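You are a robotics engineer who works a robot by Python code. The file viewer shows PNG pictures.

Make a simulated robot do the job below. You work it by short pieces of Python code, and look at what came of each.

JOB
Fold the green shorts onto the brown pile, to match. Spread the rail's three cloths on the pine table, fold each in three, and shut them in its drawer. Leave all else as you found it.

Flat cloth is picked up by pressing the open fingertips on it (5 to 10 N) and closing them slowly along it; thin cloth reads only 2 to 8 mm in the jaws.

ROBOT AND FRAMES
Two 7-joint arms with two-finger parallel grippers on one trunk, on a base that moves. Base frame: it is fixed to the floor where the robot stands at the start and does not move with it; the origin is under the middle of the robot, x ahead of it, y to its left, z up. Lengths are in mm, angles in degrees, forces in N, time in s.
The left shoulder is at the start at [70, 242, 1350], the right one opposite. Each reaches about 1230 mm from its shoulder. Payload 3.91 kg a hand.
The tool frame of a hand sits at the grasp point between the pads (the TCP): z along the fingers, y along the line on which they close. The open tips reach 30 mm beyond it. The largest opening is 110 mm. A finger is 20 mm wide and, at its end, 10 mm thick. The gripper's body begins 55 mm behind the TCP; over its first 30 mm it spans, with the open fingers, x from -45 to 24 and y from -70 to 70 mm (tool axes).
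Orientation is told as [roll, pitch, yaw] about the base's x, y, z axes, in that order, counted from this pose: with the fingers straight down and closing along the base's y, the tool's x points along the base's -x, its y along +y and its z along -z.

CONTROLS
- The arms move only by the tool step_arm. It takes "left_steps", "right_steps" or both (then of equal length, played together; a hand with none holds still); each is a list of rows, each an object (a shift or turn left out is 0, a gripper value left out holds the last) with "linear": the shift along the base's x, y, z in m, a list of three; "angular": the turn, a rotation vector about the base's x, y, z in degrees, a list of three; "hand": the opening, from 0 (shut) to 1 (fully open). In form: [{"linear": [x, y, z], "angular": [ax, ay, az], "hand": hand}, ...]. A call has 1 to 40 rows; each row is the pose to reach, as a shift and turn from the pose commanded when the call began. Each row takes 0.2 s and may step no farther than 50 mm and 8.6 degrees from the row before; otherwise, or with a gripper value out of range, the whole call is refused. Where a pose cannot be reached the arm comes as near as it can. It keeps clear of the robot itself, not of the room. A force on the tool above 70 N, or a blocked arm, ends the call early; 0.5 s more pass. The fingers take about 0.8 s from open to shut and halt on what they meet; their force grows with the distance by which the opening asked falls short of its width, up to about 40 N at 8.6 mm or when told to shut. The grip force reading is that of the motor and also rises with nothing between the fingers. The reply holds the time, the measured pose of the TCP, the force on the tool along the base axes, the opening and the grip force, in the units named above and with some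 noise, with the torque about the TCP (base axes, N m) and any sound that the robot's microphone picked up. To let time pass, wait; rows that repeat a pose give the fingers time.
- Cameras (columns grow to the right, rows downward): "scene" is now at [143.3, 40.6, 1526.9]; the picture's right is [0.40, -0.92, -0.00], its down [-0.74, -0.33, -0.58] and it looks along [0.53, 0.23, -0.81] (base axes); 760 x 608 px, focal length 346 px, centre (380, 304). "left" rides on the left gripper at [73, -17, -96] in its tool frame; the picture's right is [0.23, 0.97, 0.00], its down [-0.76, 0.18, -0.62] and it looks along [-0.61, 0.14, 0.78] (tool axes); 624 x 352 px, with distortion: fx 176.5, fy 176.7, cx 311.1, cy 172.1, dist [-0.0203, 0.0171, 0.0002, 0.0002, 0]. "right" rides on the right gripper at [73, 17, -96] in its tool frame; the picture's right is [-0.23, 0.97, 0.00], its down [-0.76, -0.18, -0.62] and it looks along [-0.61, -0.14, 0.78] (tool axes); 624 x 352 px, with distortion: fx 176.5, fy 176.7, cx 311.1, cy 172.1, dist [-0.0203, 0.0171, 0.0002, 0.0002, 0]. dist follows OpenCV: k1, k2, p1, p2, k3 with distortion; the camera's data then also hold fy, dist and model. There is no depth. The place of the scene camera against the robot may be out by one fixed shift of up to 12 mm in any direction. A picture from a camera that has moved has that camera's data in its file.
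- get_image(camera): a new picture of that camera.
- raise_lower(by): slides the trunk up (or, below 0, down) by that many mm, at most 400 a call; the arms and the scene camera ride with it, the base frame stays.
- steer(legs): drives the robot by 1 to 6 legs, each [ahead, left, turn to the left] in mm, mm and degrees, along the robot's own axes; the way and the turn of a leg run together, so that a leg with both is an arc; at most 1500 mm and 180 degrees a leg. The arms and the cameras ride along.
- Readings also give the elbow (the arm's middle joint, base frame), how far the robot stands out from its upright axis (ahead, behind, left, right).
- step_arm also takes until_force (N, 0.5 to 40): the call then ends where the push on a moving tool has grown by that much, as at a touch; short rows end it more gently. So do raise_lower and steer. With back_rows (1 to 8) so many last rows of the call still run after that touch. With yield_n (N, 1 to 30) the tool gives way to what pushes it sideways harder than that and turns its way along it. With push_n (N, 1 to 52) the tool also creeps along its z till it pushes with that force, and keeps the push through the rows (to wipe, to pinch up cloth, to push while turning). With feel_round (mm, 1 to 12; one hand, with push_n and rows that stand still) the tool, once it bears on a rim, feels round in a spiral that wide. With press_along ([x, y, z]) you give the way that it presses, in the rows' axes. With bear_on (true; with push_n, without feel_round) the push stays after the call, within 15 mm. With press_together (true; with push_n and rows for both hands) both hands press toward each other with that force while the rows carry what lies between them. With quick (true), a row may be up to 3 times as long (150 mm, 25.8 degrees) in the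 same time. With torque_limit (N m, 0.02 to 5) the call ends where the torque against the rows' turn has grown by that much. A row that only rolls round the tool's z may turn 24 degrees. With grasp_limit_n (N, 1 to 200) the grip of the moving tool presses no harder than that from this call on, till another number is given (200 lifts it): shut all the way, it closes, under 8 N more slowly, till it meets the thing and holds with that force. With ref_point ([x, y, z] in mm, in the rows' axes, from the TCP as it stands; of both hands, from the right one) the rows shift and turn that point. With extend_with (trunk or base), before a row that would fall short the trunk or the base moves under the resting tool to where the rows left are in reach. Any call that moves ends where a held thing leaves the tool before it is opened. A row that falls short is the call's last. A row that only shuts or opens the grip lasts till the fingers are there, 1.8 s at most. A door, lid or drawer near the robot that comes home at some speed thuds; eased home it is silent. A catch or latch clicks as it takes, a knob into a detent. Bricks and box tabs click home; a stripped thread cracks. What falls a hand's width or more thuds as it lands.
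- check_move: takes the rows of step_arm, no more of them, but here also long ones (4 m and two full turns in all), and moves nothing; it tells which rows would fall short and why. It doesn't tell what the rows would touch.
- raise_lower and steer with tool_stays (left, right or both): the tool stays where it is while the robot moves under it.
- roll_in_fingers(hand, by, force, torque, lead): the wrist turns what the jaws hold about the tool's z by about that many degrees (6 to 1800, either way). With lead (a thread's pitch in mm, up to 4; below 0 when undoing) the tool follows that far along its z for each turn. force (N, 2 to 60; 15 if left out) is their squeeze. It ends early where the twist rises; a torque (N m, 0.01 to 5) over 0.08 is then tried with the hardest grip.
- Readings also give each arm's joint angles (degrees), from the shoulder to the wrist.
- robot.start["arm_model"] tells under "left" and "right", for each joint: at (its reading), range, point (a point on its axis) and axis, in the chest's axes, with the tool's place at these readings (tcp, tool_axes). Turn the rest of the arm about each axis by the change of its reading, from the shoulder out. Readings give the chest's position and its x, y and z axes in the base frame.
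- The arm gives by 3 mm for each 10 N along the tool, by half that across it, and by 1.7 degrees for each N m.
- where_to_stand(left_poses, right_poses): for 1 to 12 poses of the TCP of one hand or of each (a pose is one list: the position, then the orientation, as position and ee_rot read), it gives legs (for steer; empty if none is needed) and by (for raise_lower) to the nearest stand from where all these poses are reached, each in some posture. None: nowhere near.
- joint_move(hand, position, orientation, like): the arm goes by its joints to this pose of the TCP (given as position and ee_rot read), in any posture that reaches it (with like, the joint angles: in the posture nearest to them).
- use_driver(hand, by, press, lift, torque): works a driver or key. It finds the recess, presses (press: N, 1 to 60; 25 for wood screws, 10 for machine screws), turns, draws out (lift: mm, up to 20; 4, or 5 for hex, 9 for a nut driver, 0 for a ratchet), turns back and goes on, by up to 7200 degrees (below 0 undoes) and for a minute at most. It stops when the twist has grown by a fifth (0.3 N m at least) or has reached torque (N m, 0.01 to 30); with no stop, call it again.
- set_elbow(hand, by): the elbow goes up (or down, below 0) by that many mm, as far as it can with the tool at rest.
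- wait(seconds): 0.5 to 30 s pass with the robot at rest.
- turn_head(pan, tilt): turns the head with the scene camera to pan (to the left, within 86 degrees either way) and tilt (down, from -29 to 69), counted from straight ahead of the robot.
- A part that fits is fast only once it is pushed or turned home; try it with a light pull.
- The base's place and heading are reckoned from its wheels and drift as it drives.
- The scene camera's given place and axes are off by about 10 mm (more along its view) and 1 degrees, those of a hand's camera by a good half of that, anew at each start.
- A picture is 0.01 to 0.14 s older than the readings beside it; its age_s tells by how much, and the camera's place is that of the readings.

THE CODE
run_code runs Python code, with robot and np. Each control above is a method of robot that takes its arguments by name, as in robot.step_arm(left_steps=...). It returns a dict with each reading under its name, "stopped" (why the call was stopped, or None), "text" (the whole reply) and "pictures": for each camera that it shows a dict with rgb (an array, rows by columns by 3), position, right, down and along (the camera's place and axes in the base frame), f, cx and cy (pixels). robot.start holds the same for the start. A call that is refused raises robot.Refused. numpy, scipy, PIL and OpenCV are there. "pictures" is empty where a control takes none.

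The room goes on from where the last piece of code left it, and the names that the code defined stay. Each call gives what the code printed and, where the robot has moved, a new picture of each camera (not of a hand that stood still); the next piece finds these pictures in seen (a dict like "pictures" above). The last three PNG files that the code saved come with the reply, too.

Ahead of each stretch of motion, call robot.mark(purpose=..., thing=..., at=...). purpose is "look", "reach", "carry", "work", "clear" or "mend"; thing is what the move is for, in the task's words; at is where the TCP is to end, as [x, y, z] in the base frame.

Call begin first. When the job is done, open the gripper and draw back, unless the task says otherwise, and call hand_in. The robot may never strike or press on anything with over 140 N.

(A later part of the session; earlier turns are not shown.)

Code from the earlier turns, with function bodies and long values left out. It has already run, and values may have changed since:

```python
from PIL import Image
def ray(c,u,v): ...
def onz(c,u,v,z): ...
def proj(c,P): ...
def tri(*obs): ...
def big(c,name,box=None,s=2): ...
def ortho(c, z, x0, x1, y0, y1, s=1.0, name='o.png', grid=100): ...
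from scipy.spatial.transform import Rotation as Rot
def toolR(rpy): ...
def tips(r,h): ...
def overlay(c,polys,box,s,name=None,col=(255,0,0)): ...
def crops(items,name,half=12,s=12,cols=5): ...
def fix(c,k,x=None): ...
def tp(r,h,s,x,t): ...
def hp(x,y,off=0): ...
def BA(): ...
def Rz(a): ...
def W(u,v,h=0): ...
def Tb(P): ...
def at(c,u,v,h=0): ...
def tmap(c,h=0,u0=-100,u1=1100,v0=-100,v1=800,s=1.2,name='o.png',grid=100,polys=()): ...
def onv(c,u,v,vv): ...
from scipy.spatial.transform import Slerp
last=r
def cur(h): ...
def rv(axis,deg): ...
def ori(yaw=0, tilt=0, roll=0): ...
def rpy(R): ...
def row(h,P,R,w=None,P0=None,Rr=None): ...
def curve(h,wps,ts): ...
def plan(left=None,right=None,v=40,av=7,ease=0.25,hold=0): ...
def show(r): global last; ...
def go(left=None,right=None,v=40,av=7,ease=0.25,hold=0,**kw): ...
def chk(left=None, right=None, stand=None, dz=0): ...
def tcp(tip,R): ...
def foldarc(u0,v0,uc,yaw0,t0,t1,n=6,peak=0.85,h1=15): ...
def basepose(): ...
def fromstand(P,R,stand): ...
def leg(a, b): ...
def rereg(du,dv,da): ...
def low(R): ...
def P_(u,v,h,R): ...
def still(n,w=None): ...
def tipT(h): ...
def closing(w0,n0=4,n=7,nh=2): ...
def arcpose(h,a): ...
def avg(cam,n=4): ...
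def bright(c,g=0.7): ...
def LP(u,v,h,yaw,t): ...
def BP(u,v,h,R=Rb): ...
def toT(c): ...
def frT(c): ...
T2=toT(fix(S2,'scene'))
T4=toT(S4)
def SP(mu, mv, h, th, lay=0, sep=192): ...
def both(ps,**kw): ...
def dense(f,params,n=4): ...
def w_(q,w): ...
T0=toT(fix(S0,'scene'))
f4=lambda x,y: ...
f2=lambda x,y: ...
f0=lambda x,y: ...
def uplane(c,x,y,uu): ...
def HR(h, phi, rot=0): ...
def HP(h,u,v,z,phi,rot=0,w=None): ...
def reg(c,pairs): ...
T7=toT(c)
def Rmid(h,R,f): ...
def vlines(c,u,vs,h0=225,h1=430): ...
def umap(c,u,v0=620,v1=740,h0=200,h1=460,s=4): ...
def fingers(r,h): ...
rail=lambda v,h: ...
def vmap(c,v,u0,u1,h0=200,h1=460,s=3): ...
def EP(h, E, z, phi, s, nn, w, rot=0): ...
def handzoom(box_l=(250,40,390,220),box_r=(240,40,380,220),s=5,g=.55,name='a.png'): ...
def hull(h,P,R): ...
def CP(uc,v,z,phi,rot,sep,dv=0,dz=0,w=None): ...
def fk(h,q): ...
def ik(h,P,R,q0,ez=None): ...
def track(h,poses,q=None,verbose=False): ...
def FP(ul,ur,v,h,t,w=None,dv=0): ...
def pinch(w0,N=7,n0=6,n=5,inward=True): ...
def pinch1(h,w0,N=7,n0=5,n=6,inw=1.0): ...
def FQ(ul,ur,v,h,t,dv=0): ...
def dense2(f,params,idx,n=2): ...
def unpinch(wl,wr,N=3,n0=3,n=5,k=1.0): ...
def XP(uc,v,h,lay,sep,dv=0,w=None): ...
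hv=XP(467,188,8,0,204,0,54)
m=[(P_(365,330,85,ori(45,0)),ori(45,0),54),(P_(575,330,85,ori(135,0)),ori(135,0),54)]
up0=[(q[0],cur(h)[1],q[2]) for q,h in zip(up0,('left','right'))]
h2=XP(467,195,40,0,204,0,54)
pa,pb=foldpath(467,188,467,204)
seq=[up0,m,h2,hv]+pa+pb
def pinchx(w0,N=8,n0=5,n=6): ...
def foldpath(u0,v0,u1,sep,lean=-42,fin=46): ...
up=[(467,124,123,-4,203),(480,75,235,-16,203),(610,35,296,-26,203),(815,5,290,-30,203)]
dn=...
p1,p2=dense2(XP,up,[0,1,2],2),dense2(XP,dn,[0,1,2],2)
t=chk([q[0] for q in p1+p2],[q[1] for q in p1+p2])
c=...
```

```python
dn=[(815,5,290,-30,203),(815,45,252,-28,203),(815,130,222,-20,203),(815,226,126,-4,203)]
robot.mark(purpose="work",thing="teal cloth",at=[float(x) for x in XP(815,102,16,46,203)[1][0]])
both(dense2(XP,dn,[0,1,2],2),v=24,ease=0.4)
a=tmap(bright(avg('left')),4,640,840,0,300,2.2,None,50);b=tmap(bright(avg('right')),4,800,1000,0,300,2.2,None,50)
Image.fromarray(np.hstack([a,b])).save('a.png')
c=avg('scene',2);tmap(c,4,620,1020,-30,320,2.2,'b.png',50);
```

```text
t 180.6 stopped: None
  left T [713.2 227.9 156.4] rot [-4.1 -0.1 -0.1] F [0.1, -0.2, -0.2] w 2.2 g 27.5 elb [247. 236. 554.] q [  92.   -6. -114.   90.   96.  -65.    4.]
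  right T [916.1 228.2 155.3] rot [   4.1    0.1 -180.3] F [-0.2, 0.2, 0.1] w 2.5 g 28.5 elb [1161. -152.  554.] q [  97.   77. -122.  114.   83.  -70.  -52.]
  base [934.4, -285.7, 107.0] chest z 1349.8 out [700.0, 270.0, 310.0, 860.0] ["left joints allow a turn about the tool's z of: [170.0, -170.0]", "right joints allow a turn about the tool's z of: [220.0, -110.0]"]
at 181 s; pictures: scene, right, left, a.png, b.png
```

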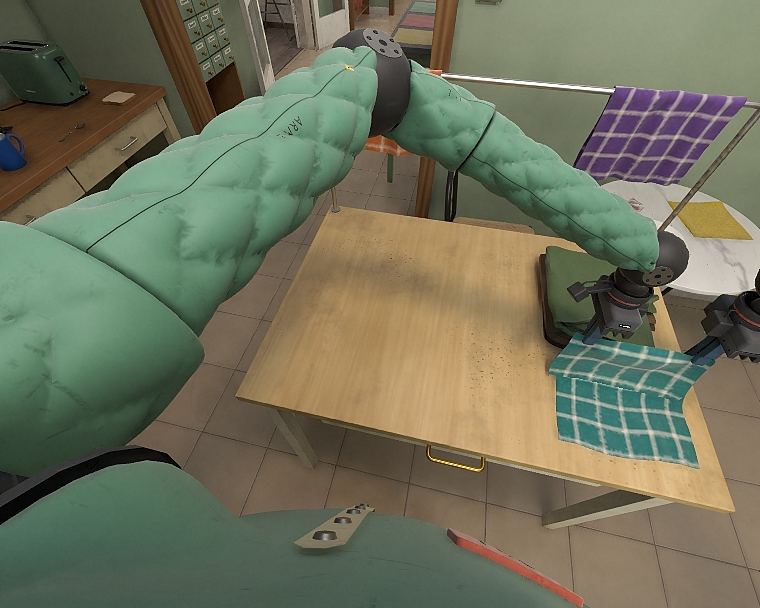

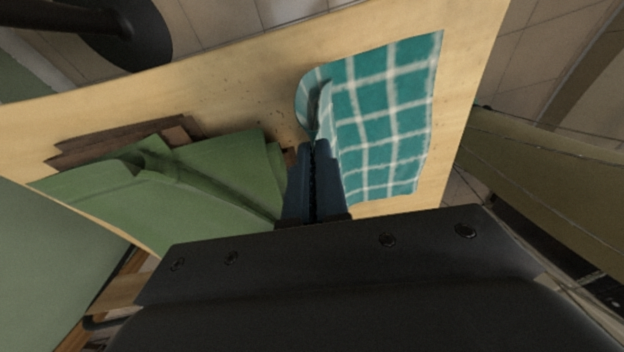

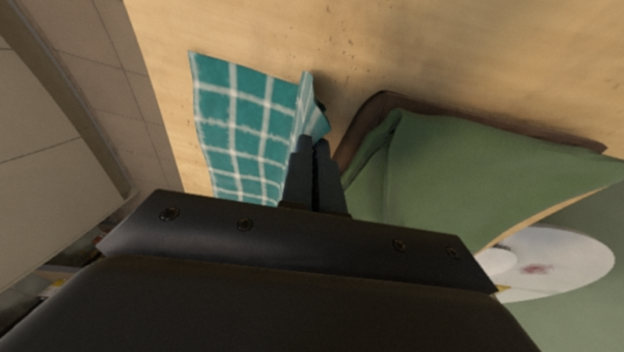

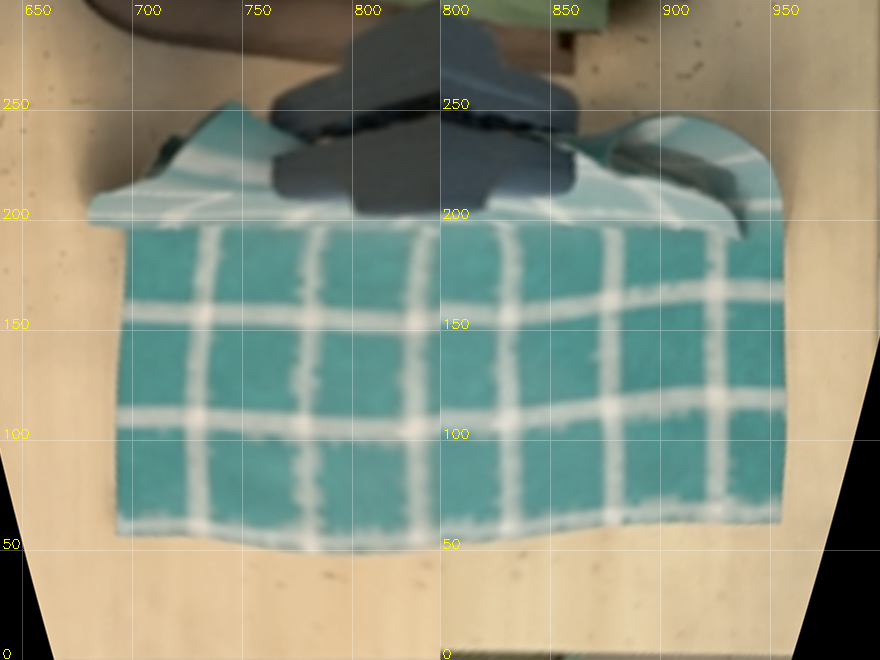

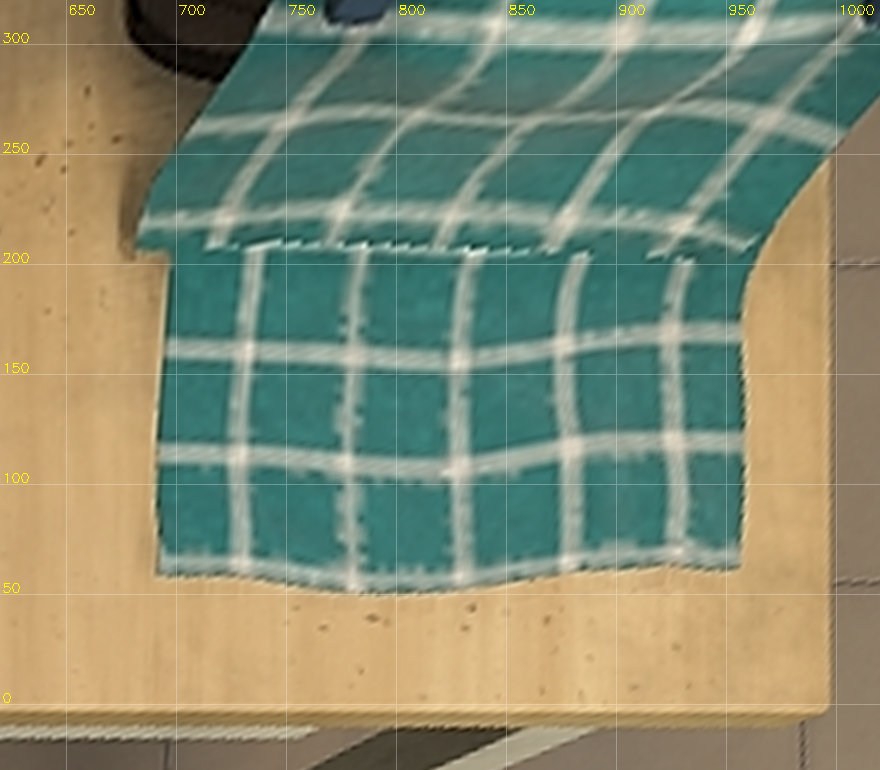

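```python
dn=[(815,226,126,-4,203),(817,200,109,7,203),(821,135,58,29,203),(823,75,15,46,203)]
both(dense2(XP,dn,[0,1,2],2),v=20,av=6,ease=0.4)
handzoom((160,30,470,220),(160,30,470,220),2)
c=avg('scene',2);tmap(c,8,620,1020,-30,320,2.2,'b.png',50);
```

```text
t 183.8 stopped: None
  left T [721.9  53.2  36.4] rot [46.  -0.1 -0.1] F [1.3, 0.5, 3.4] w 2.2 g 27.8 elb [333. 175. 359.] q [  70.  -15. -122.  103.   29. -101.   42.]
  right T [924.3  53.1  36.5] rot [ -46.    -0.3 -179.9] F [-0.4, 0.5, -0.3] w 2.5 g 28.5 elb [1181. -317.  534.] q [  66.   94. -125.  129.  -25.  -38.   18.]
  base [934.4, -285.7, 107.0] chest z 1348.6 out [640.0, 270.0, 320.0, 880.0] ["left joints allow a turn about the tool's z of: [40.0, -190.0]", "right joints allow a turn about the tool's z of: [150.0, -190.0]"]
at 184 s; pictures: scene, right, left, a.png, b.png
```

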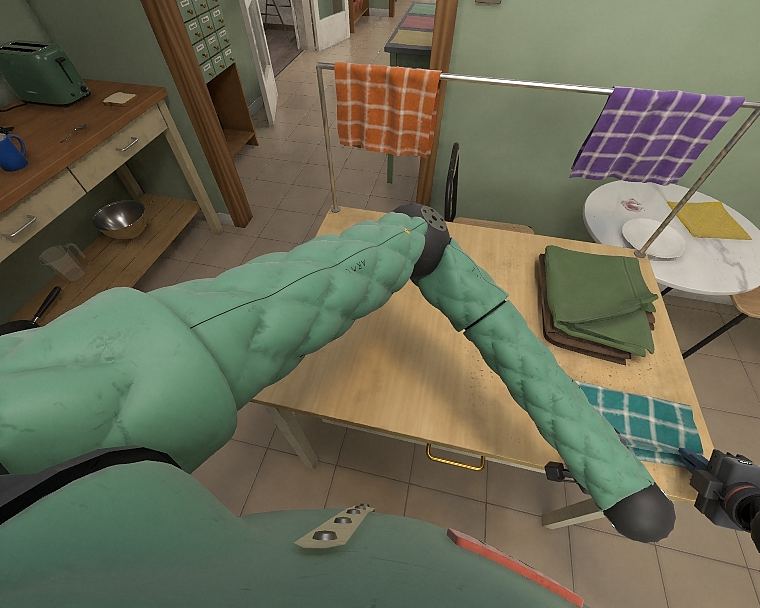

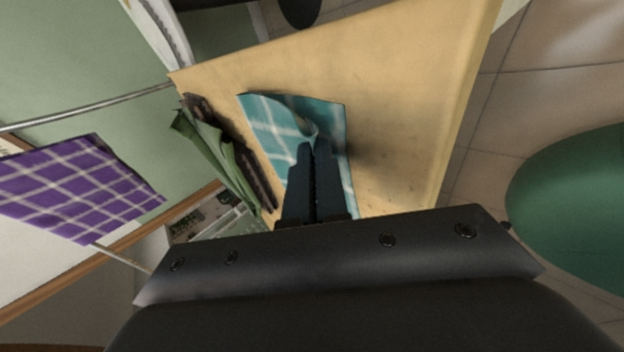

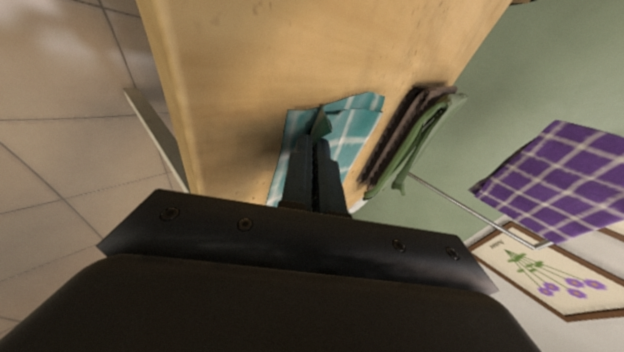

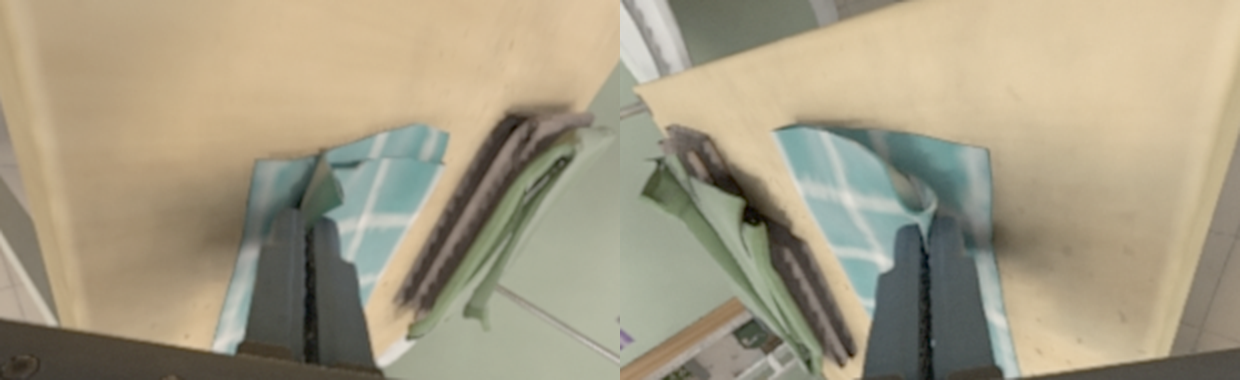

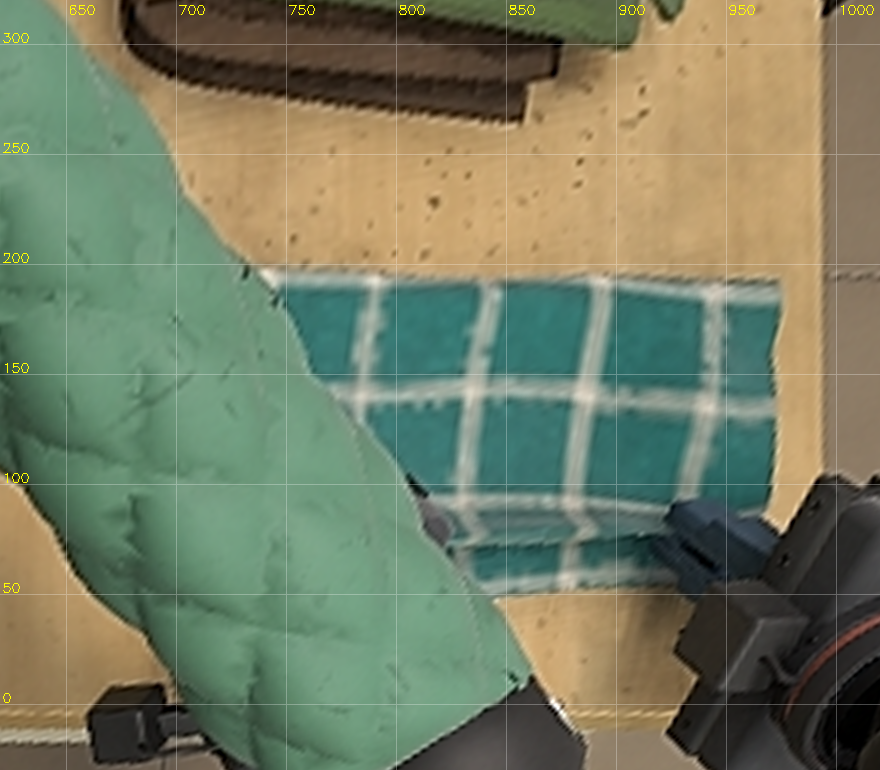

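```python
robot.mark(purpose="clear",thing="teal cloth",at=[float(x) for x in XP(815,25,60,40,210)[1][0]])
both([XP(823,78,21,46,203,0,20),XP(823,42,24,46,203,0,24),XP(810,28,65,40,210,0,24)],v=9,ease=0.3)
Image.fromarray(vmap(frT(T7),657,0,360,s=4)).save('a.png')
Image.fromarray(np.hstack([vmap(frT(T4),657,270,370),vmap(frT(T2),657,20,120),vmap(frT(T0),657,0,120),vmap(frT(T0),657,260,360)])).save('b.png')
```

```text
t 186.7 stopped: None
  left T [704.3   8.2  88. ] rot [40.   0.  -0.2] F [0.6, 0.0, 2.6] w 23.4 g 0.1 elb [319. 182. 363.] q [  70.  -14. -117.  111.   34. -105.   42.]
  right T [915.3   8.1  88. ] rot [ -40.2   -0.1 -180.1] F [-0.1, 0.4, -0.7] w 23.4 g 0.0 elb [1176. -379.  573.] q [  62.  101. -118.  137.  -10.  -37.    3.]
  base [934.4, -285.8, 107.0] chest z 1349.3 out [650.0, 270.0, 320.0, 880.0] ["left joints allow a turn about the tool's z of: [60.0, -190.0]", "right joints allow a turn about the tool's z of: [190.0, -190.0]"]
at 187 s; pictures: scene, right, left, a.png, b.png
```

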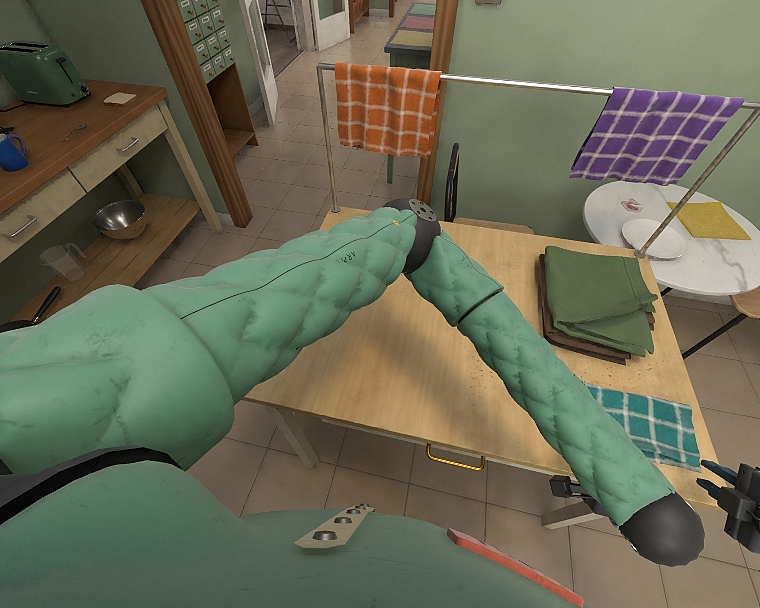

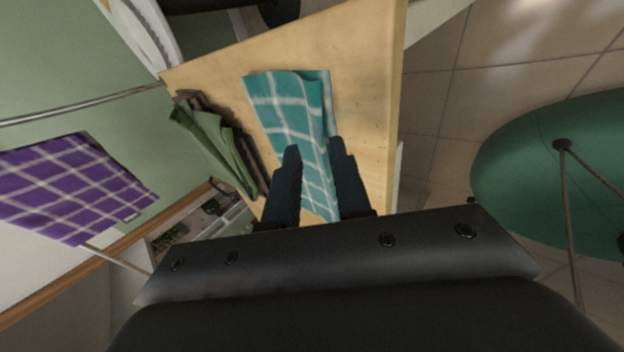

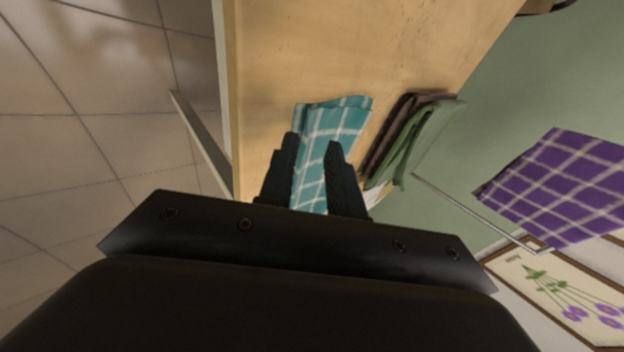

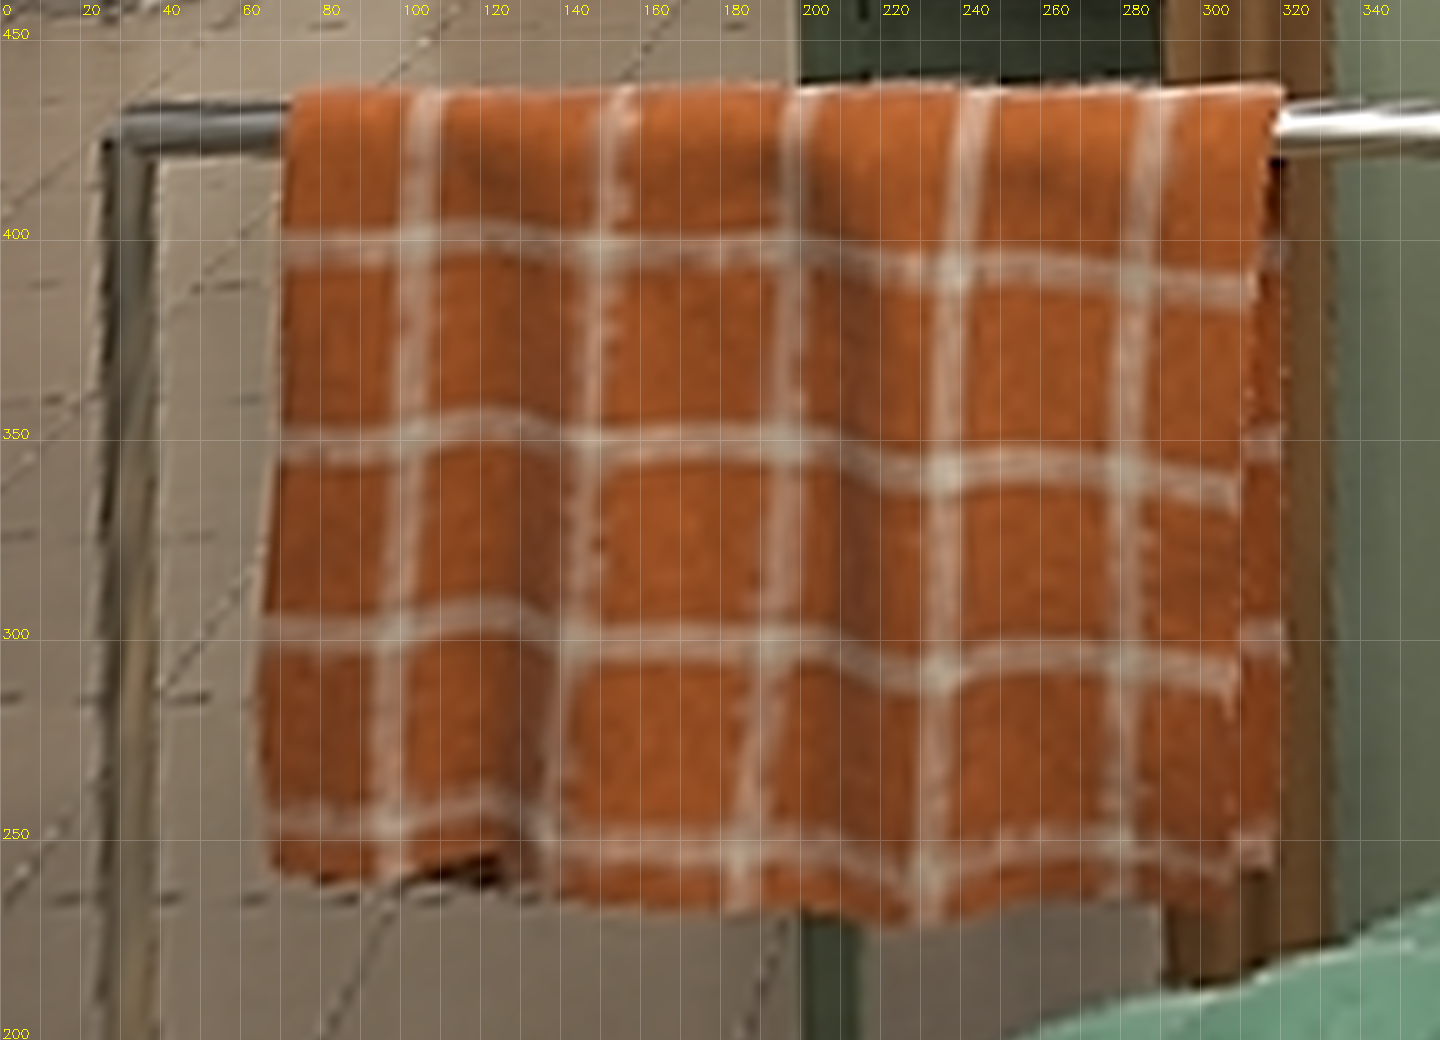

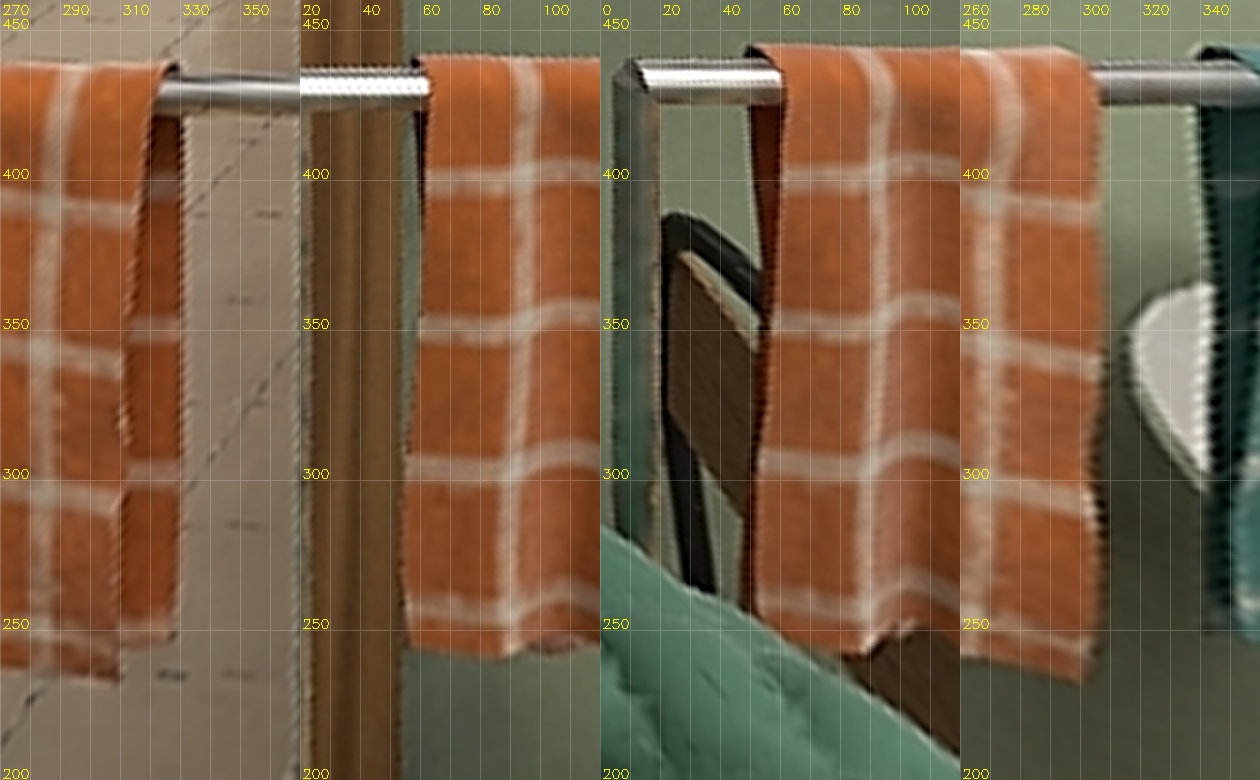

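```python
EL,ER=(69,658),(313,653)
a=EP('left',EL,362,38,-28,-10,24);b=EP('right',ER,362,35,-28,2,24)
Rv=ori(90,25)
l=[(W(480,170,190),Rmid('left',ori(75,35),.7),24),(W(190,430,300),Slerp([0,1],Rot.from_matrix([ori(75,35),a[1]]))(.6).as_matrix(),24),a]
r_=[(W(760,170,200),Rmid('right',ori(110,35),.7),24),(W(500,430,305),Slerp([0,1],Rot.from_matrix([ori(110,35),b[1]]))(.6).as_matrix(),24),b]
def pullpath(u0,u1,sep=203):
    um=lambda f:u0+(u1-u0)*f
    return [(u0,646,250,32,0,198,3,4),(um(.1),540,275,35,36,201,0,1),(um(.5),425,365,42,70,sep,0,0),(um(.85),350,438,45,84,sep,0,0),(u1,420,445,45,85,sep,0,0),(u1,515,438,45,85,sep,0,0)]
def drapepath(u1,vf,sep=206): return [(u1,vf+445,438,45,85,203,0,0),(u1,vf+415,385,45,85,sep,0,0),(u1,vf+205,190,49,83,sep,0,0),(u1,vf,18,52,82,sep,0,0)]
rest=[(EP('left',EL,358,38,24,0,24),EP('right',ER,358,35,24,2,24))]+dense2(CP,pullpath(185,178),[0,1,2],2)+dense2(CP,drapepath(178,70),[0,1,2],2)
print(chk(l+[q[0] for q in rest],r_+[q[1] for q in rest]))
pl=plan(l,r_,v=44,av=7.5);t=robot.check_move(**pl)['text'];print(len(pl['left_steps']),t)
```

```text
every row is in reach
26 every row is in reach
at 187 s; pictures: scene
```

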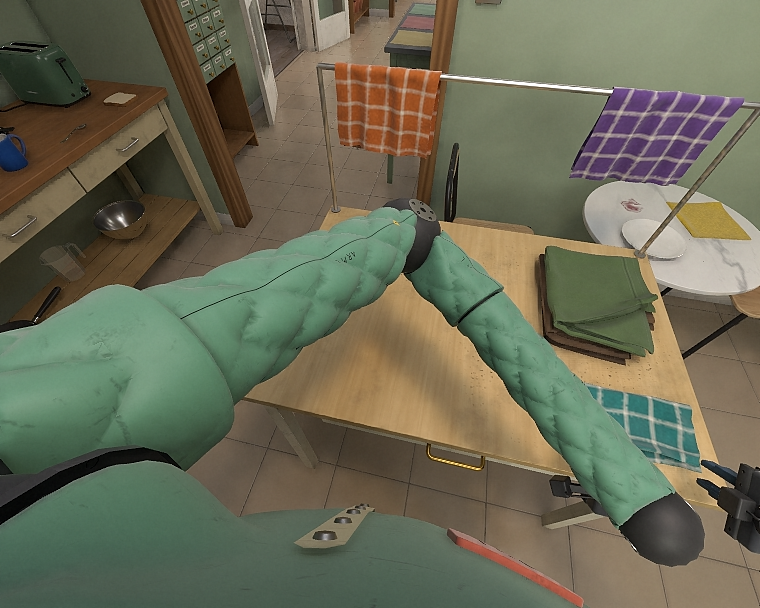

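```python
print('sideboard',at(c,165,88,60),at(c,0,178,60))
robot.mark(purpose="reach",thing="orange cloth on the rail",at=[float(x) for x in EP('right',(306,630),246,32,26,0,24)[0]])
show(robot.step_arm(**pl))
c=avg('scene',3);cl=avg('left');cr=avg('right')
Image.fromarray(np.hstack([umap(bright(cl,.55),lambda H:64+(H-230)*8/200),umap(bright(cr,.55),lambda H:306+(H-225)*14/205)])).save('b.png')
handzoom((250,0,420,220),(240,0,380,220),4)
tmap(c,8,620,1020,-30,320,2.2,'c.png',50);
```

```text
sideboard [-984.7 1284.1   60. ] [-1097.9   509.6    60. ]
t 193.2 stopped: None
  left T [ 37.1 606.7 360.5] rot [-53.8 -89.6  91.7] F [3.4, 2.5, 6.5] w 23.4 g 0.0 elb [-277.   27.  514.] q [  84.   57. -101.   81.   28.   32.   57.]
  right T [354.2 613.5 361. ] rot [ -39.7  -89.7 -175.3] F [-0.9, 0.7, 0.0] w 23.4 g 0.1 elb [884. 157. 402.] q [ 71.  30. -81.  84.  24.   4.  49.]
  base [934.4, -285.7, 107.0] chest z 1349.5 out [1020.0, 270.0, 760.0, 570.0] ["left joints allow a turn about the tool's z of: [280.0, -130.0]", "right joints allow a turn about the tool's z of: [160.0, -310.0]"]
at 193 s; pictures: scene, right, left, b.png, a.png, c.png
```

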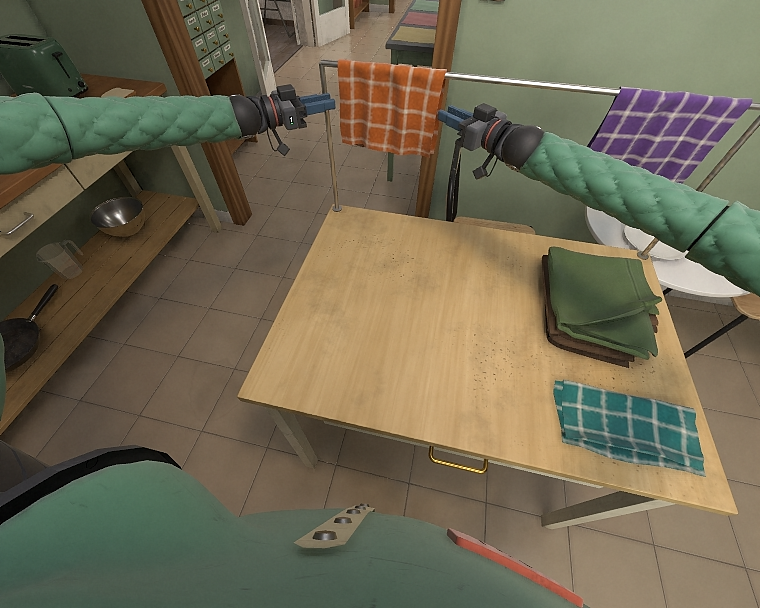

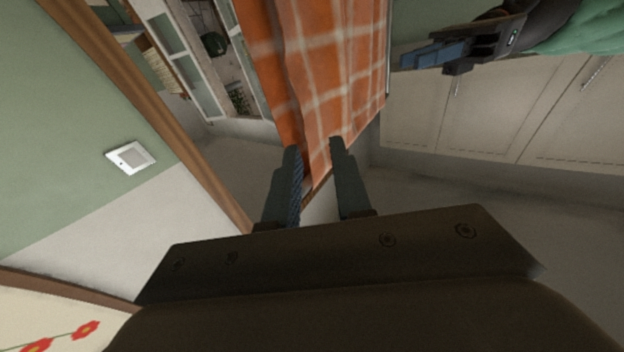

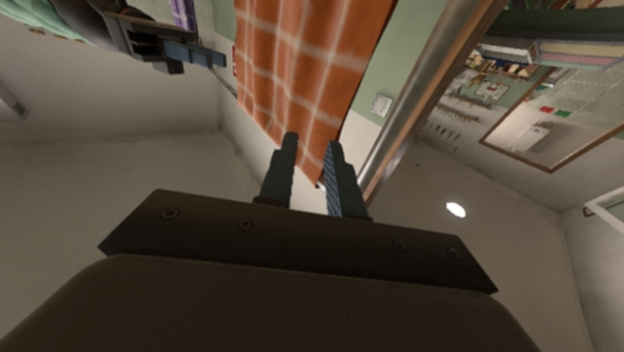

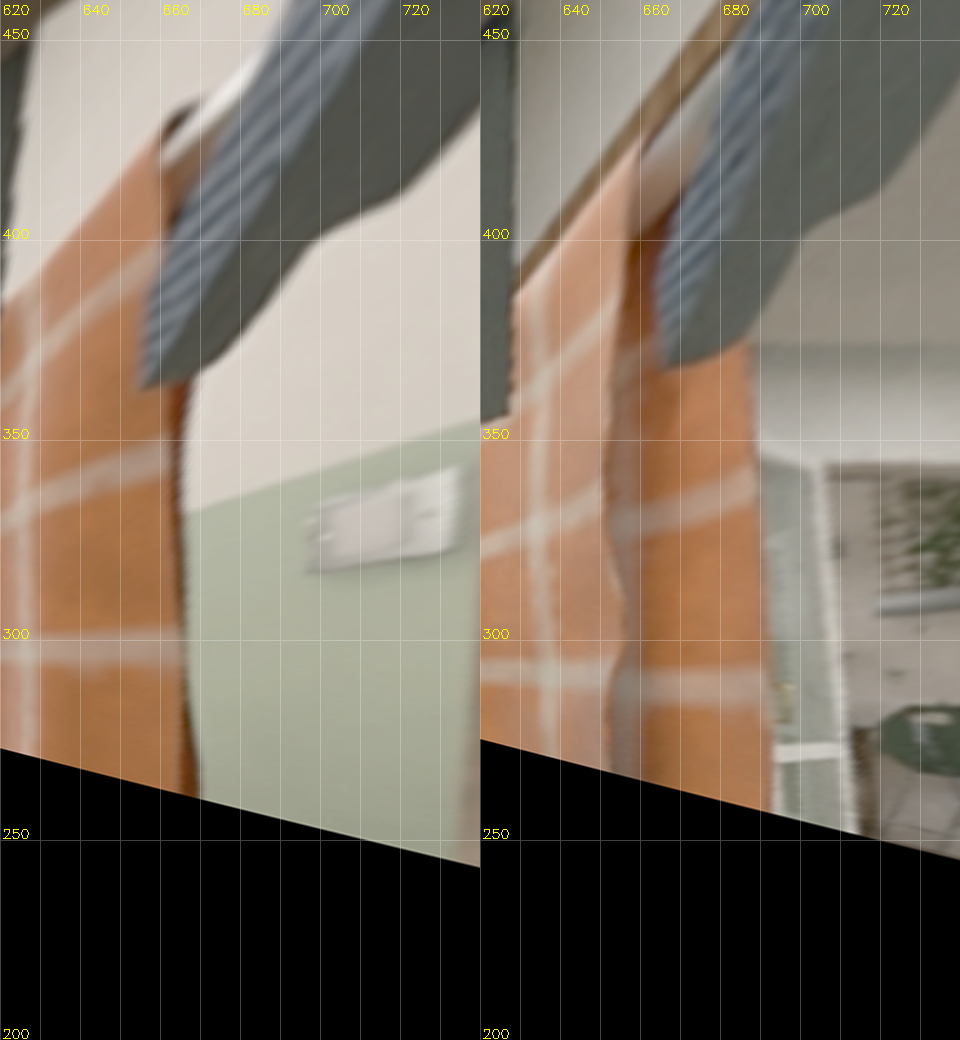

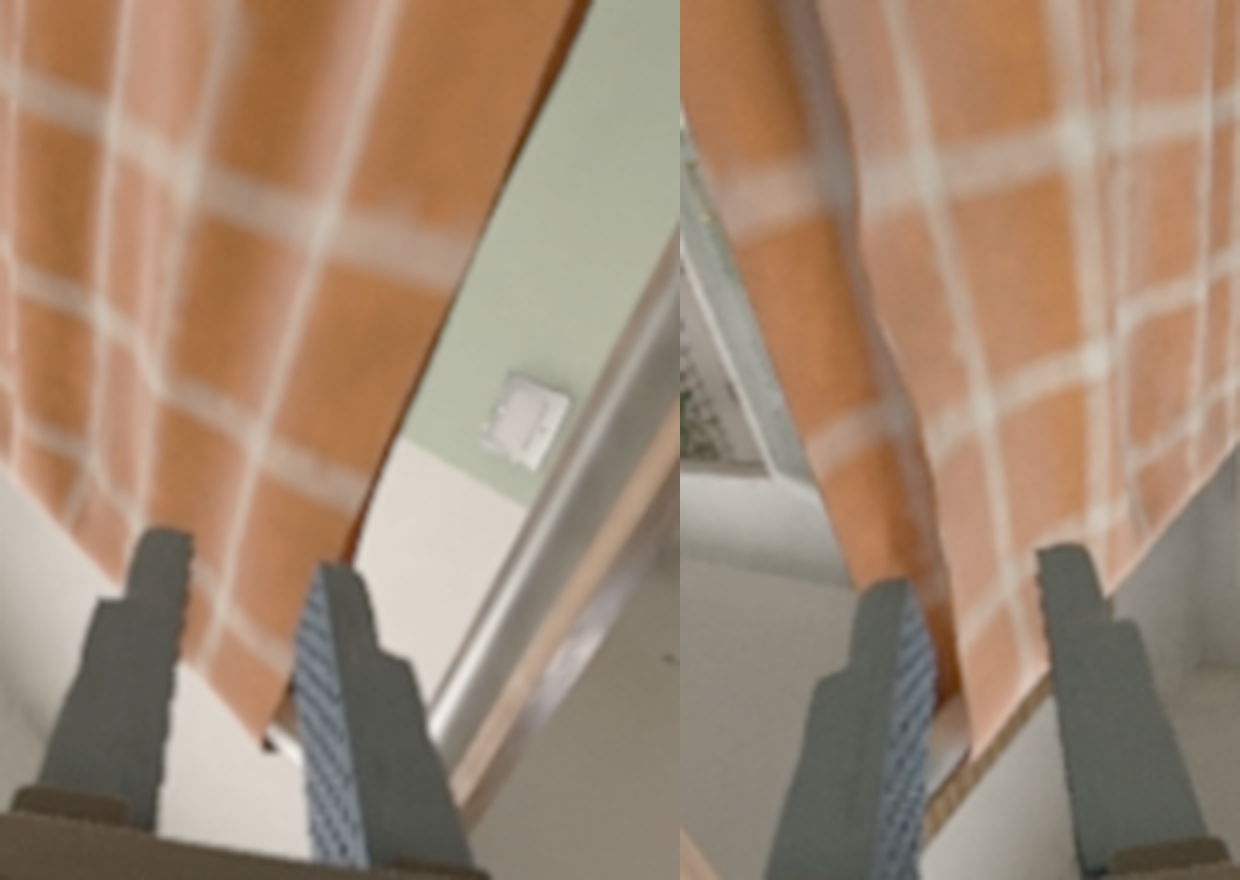

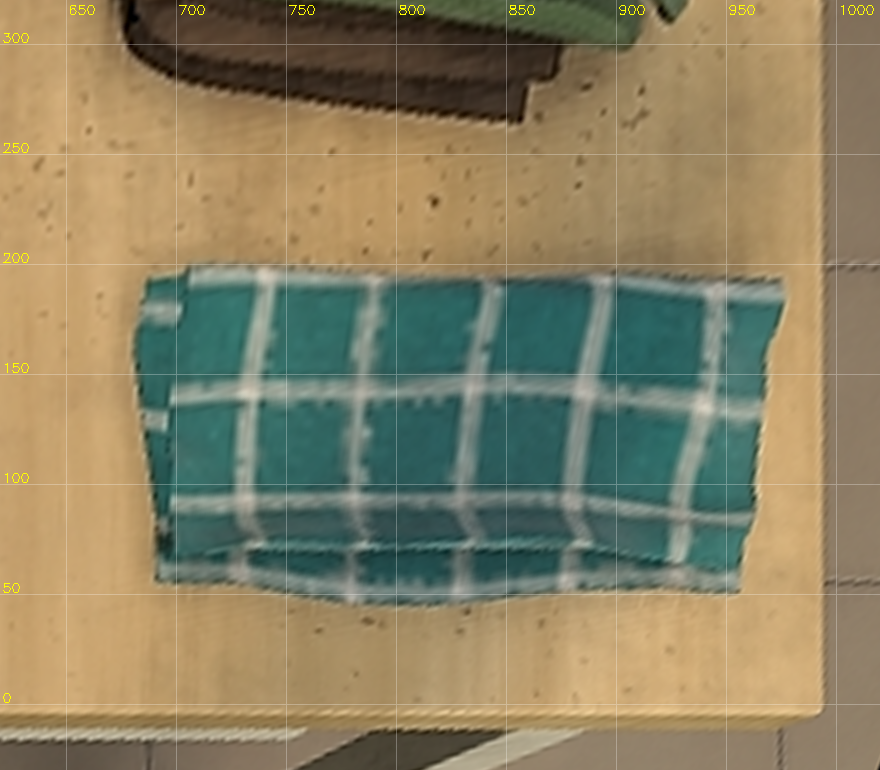

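```python
def line_xy(obs):
    # vertical line seen in two cameras: cross the rays' ground tracks
    A=[];b=[]
    for cc,x,y in obs:
        o,d=ray(toT(cc),x,y);n=np.array([-d[1],d[0]]);n/=np.linalg.norm(n);A.append(n);b.append(n@o[:2])
    return np.linalg.lstsq(np.array(A),np.array(b),rcond=None)[0]
crops([(c,324.5,85),(c,329.5,130),(c,339.5,95),(cl,378,140),(cl,400,98),(cl,341,124),(cl,335,140),(c,440.5,105),(cr,298,105),(cr,300,133)],'a.png',half=15,s=9)
```

```text
at 193 s; pictures: a.png
```

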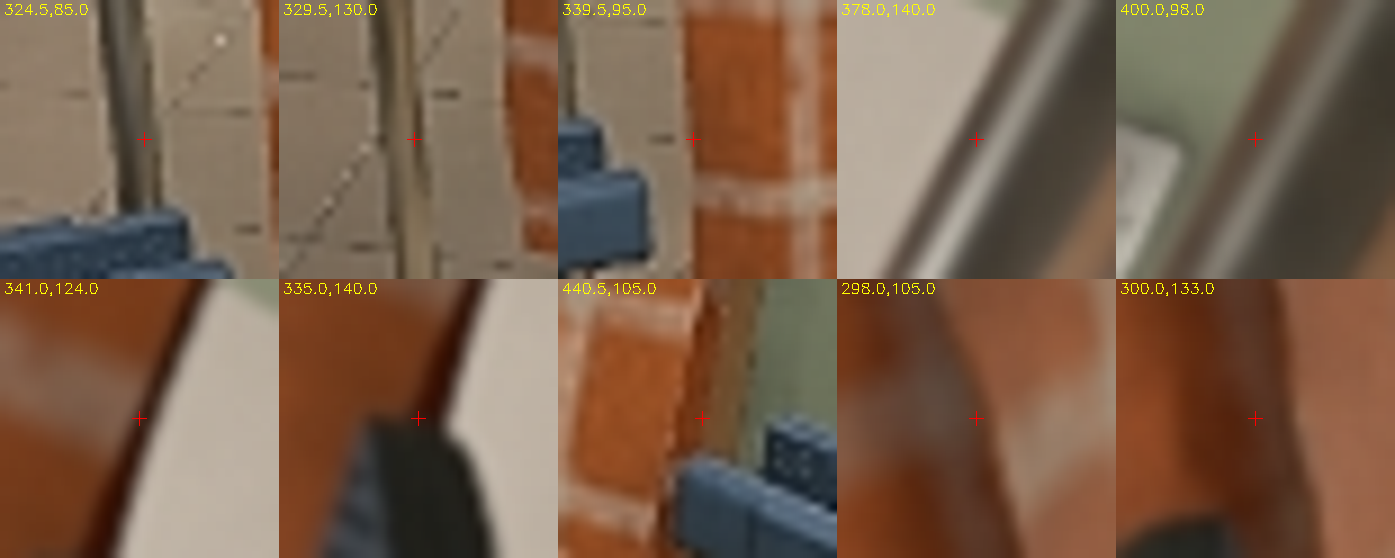

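```python
post=line_xy([(c,323.2,85),(cl,383.5,140)]);postf=line_xy([(c,323.2,85),(cl,372.5,140)])
EL=line_xy([(c,339.3,95),(cl,335.3,140)]);ER=line_xy([(c,437.7,105),(cr,304.2,133)])
print('post',post,postf,'EL',EL,'ER',ER)
for phi in(33,35,38):
    f=np.radians(phi);n=np.array([-np.sin(f),np.cos(f)]);d=np.array([np.cos(f),np.sin(f)])
    print(phi,'post n',(post-EL)@n,'d',(post-EL)@d)
```

```text
post [ 27.3 667.6] [ 31.  657.9] EL [ 68.4 663. ] ER [313.1 654.5]
33 post n 26.25234009387682 d -31.964500823327267
35 post n 27.35189286868692 d -31.028835456538424
38 post n 28.938331824836666 d -29.554824047601898
at 193 s; pictures: none, as the robot has not moved
```

```python
ELh=(69.5,660.5);ER=(313,654)
go(left=[EP('left',ELh,388,44,-14,1,24),EP('left',ELh,392,44,4,3.5,24),EP('left',ELh,392,44,16,2,24)],
   right=[EP('right',ER,362,35,-14,7,24),EP('right',ER,362,35,4,7,24),EP('right',ER,362,35,16,4,24)],v=9,ease=0.3)
handzoom((260,60,400,220),(240,60,380,220),5)
```

```text
t 196.2 stopped: None
  left T [ 66.6 642.8 393.2] rot [129.9 -89.8 -85.9] F [3.2, 2.2, 6.6] w 23.4 g 0.0 elb [-260.   47.  510.] q [ 84.  54. -96.  81.  31.  22.  54.]
  right T [319.8 638.8 362.7] rot [ -38.   -89.7 -177. ] F [-0.4, 0.8, 0.1] w 23.4 g 0.0 elb [845. 178. 408.] q [ 73.  26. -82.  78.  24.   5.  50.]
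  base [934.4, -285.7, 107.0] chest z 1349.5 out [1050.0, 270.0, 750.0, 530.0] ["left joints allow a turn about the tool's z of: [290.0, -140.0]", "right joints allow a turn about the tool's z of: [160.0, -300.0]"]
at 196 s; pictures: scene, right, left, a.png
```

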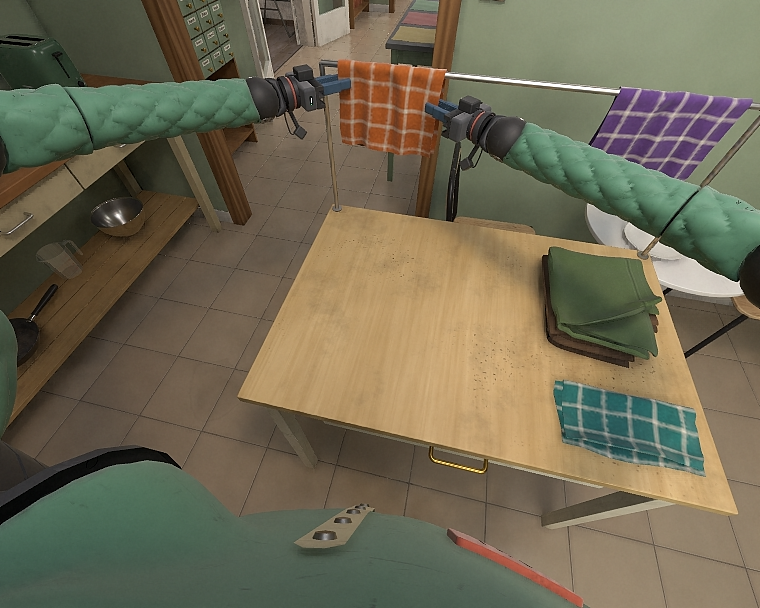

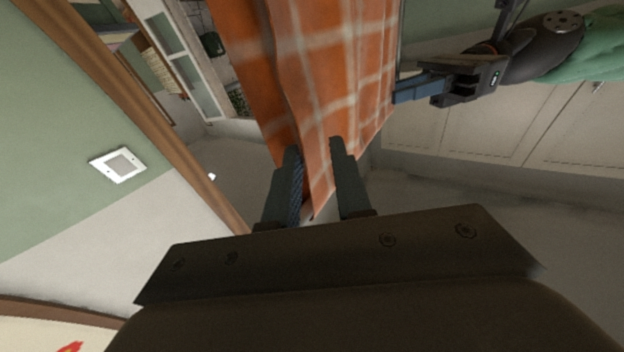

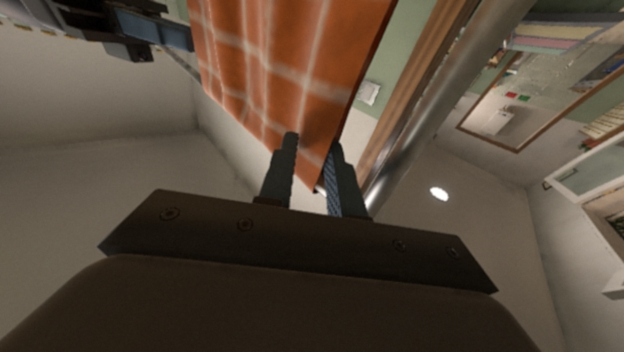

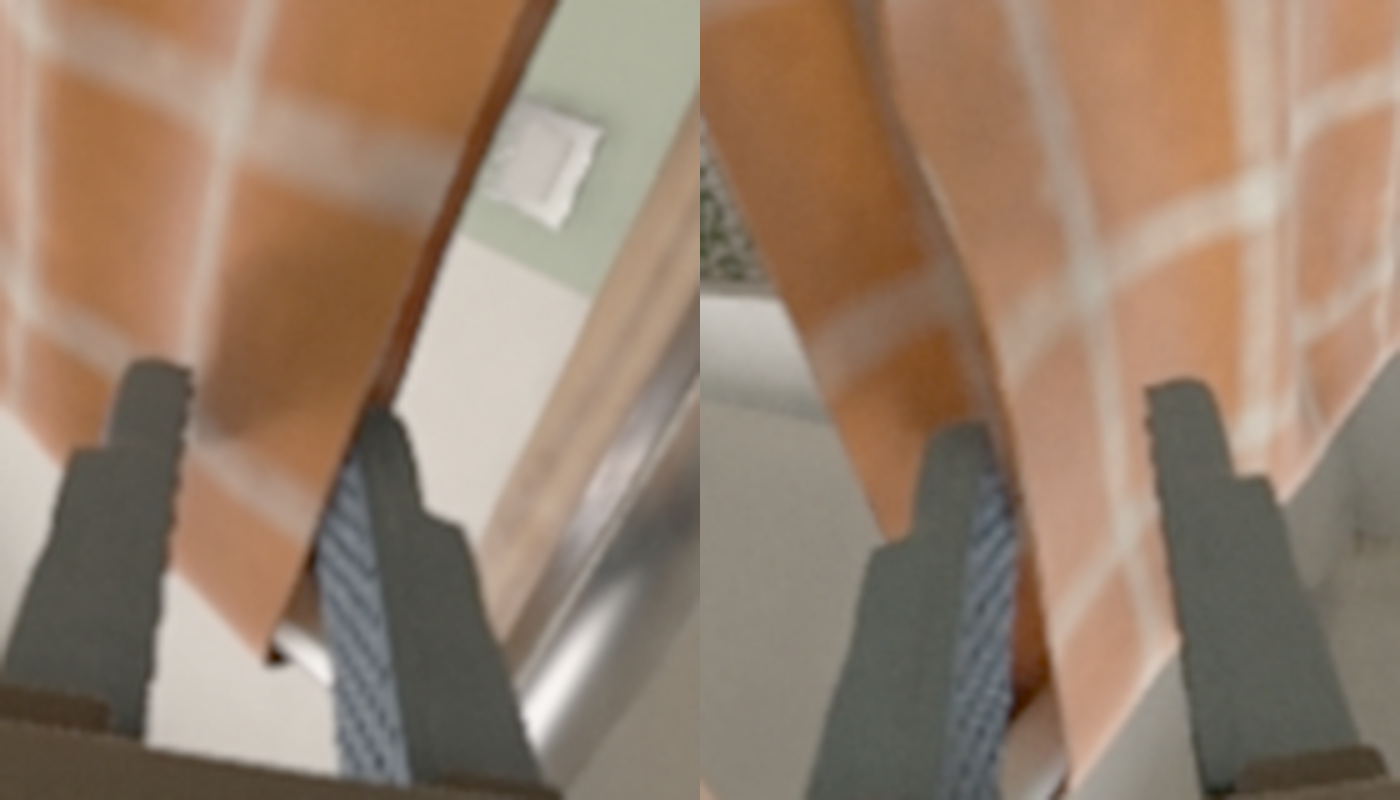

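```python
go(left=[EP('left',(68,655),355,40,20,0,24),EP('left',(65,648),308,36,24,0,24),EP('left',(65,636),256,32,26,0,24)],
   right=[EP('right',(312,652),330,35,24,2,24),EP('right',(309,644),290,33,25,0,24),EP('right',(307,630),246,32,26,0,24)],v=18,ease=0.4)
c=avg('scene',3)
a=overlay(bright(c),fingers(last,'left'),(315,122,365,167),12);b=overlay(bright(c),fingers(last,'right'),(410,135,460,180),12)
Image.fromarray(np.hstack([a,b])).save('b.png')
handzoom()
```

```text
t 198.9 stopped: None
  left T [ 68.5 623.6 255.4] rot [-90.7 -89.7 122.6] F [3.1, 2.4, 6.4] w 23.4 g 0.1 elb [-231.   70.  460.] q [  77.   50. -101.   70.   27.   42.   54.]
  right T [304.2 617.  245.6] rot [ 93.4 -89.6  54.4] F [-0.6, 0.9, 0.1] w 23.4 g 0.1 elb [823. 160. 335.] q [ 64.  23. -80.  74.  22.  11.  45.]
  base [934.4, -285.7, 107.0] chest z 1349.5 out [1030.0, 270.0, 720.0, 510.0] ["left joints allow a turn about the tool's z of: [270.0, -130.0]", "right joints allow a turn about the tool's z of: [160.0, -280.0]"]
at 199 s; pictures: scene, right, left, b.png, a.png
```

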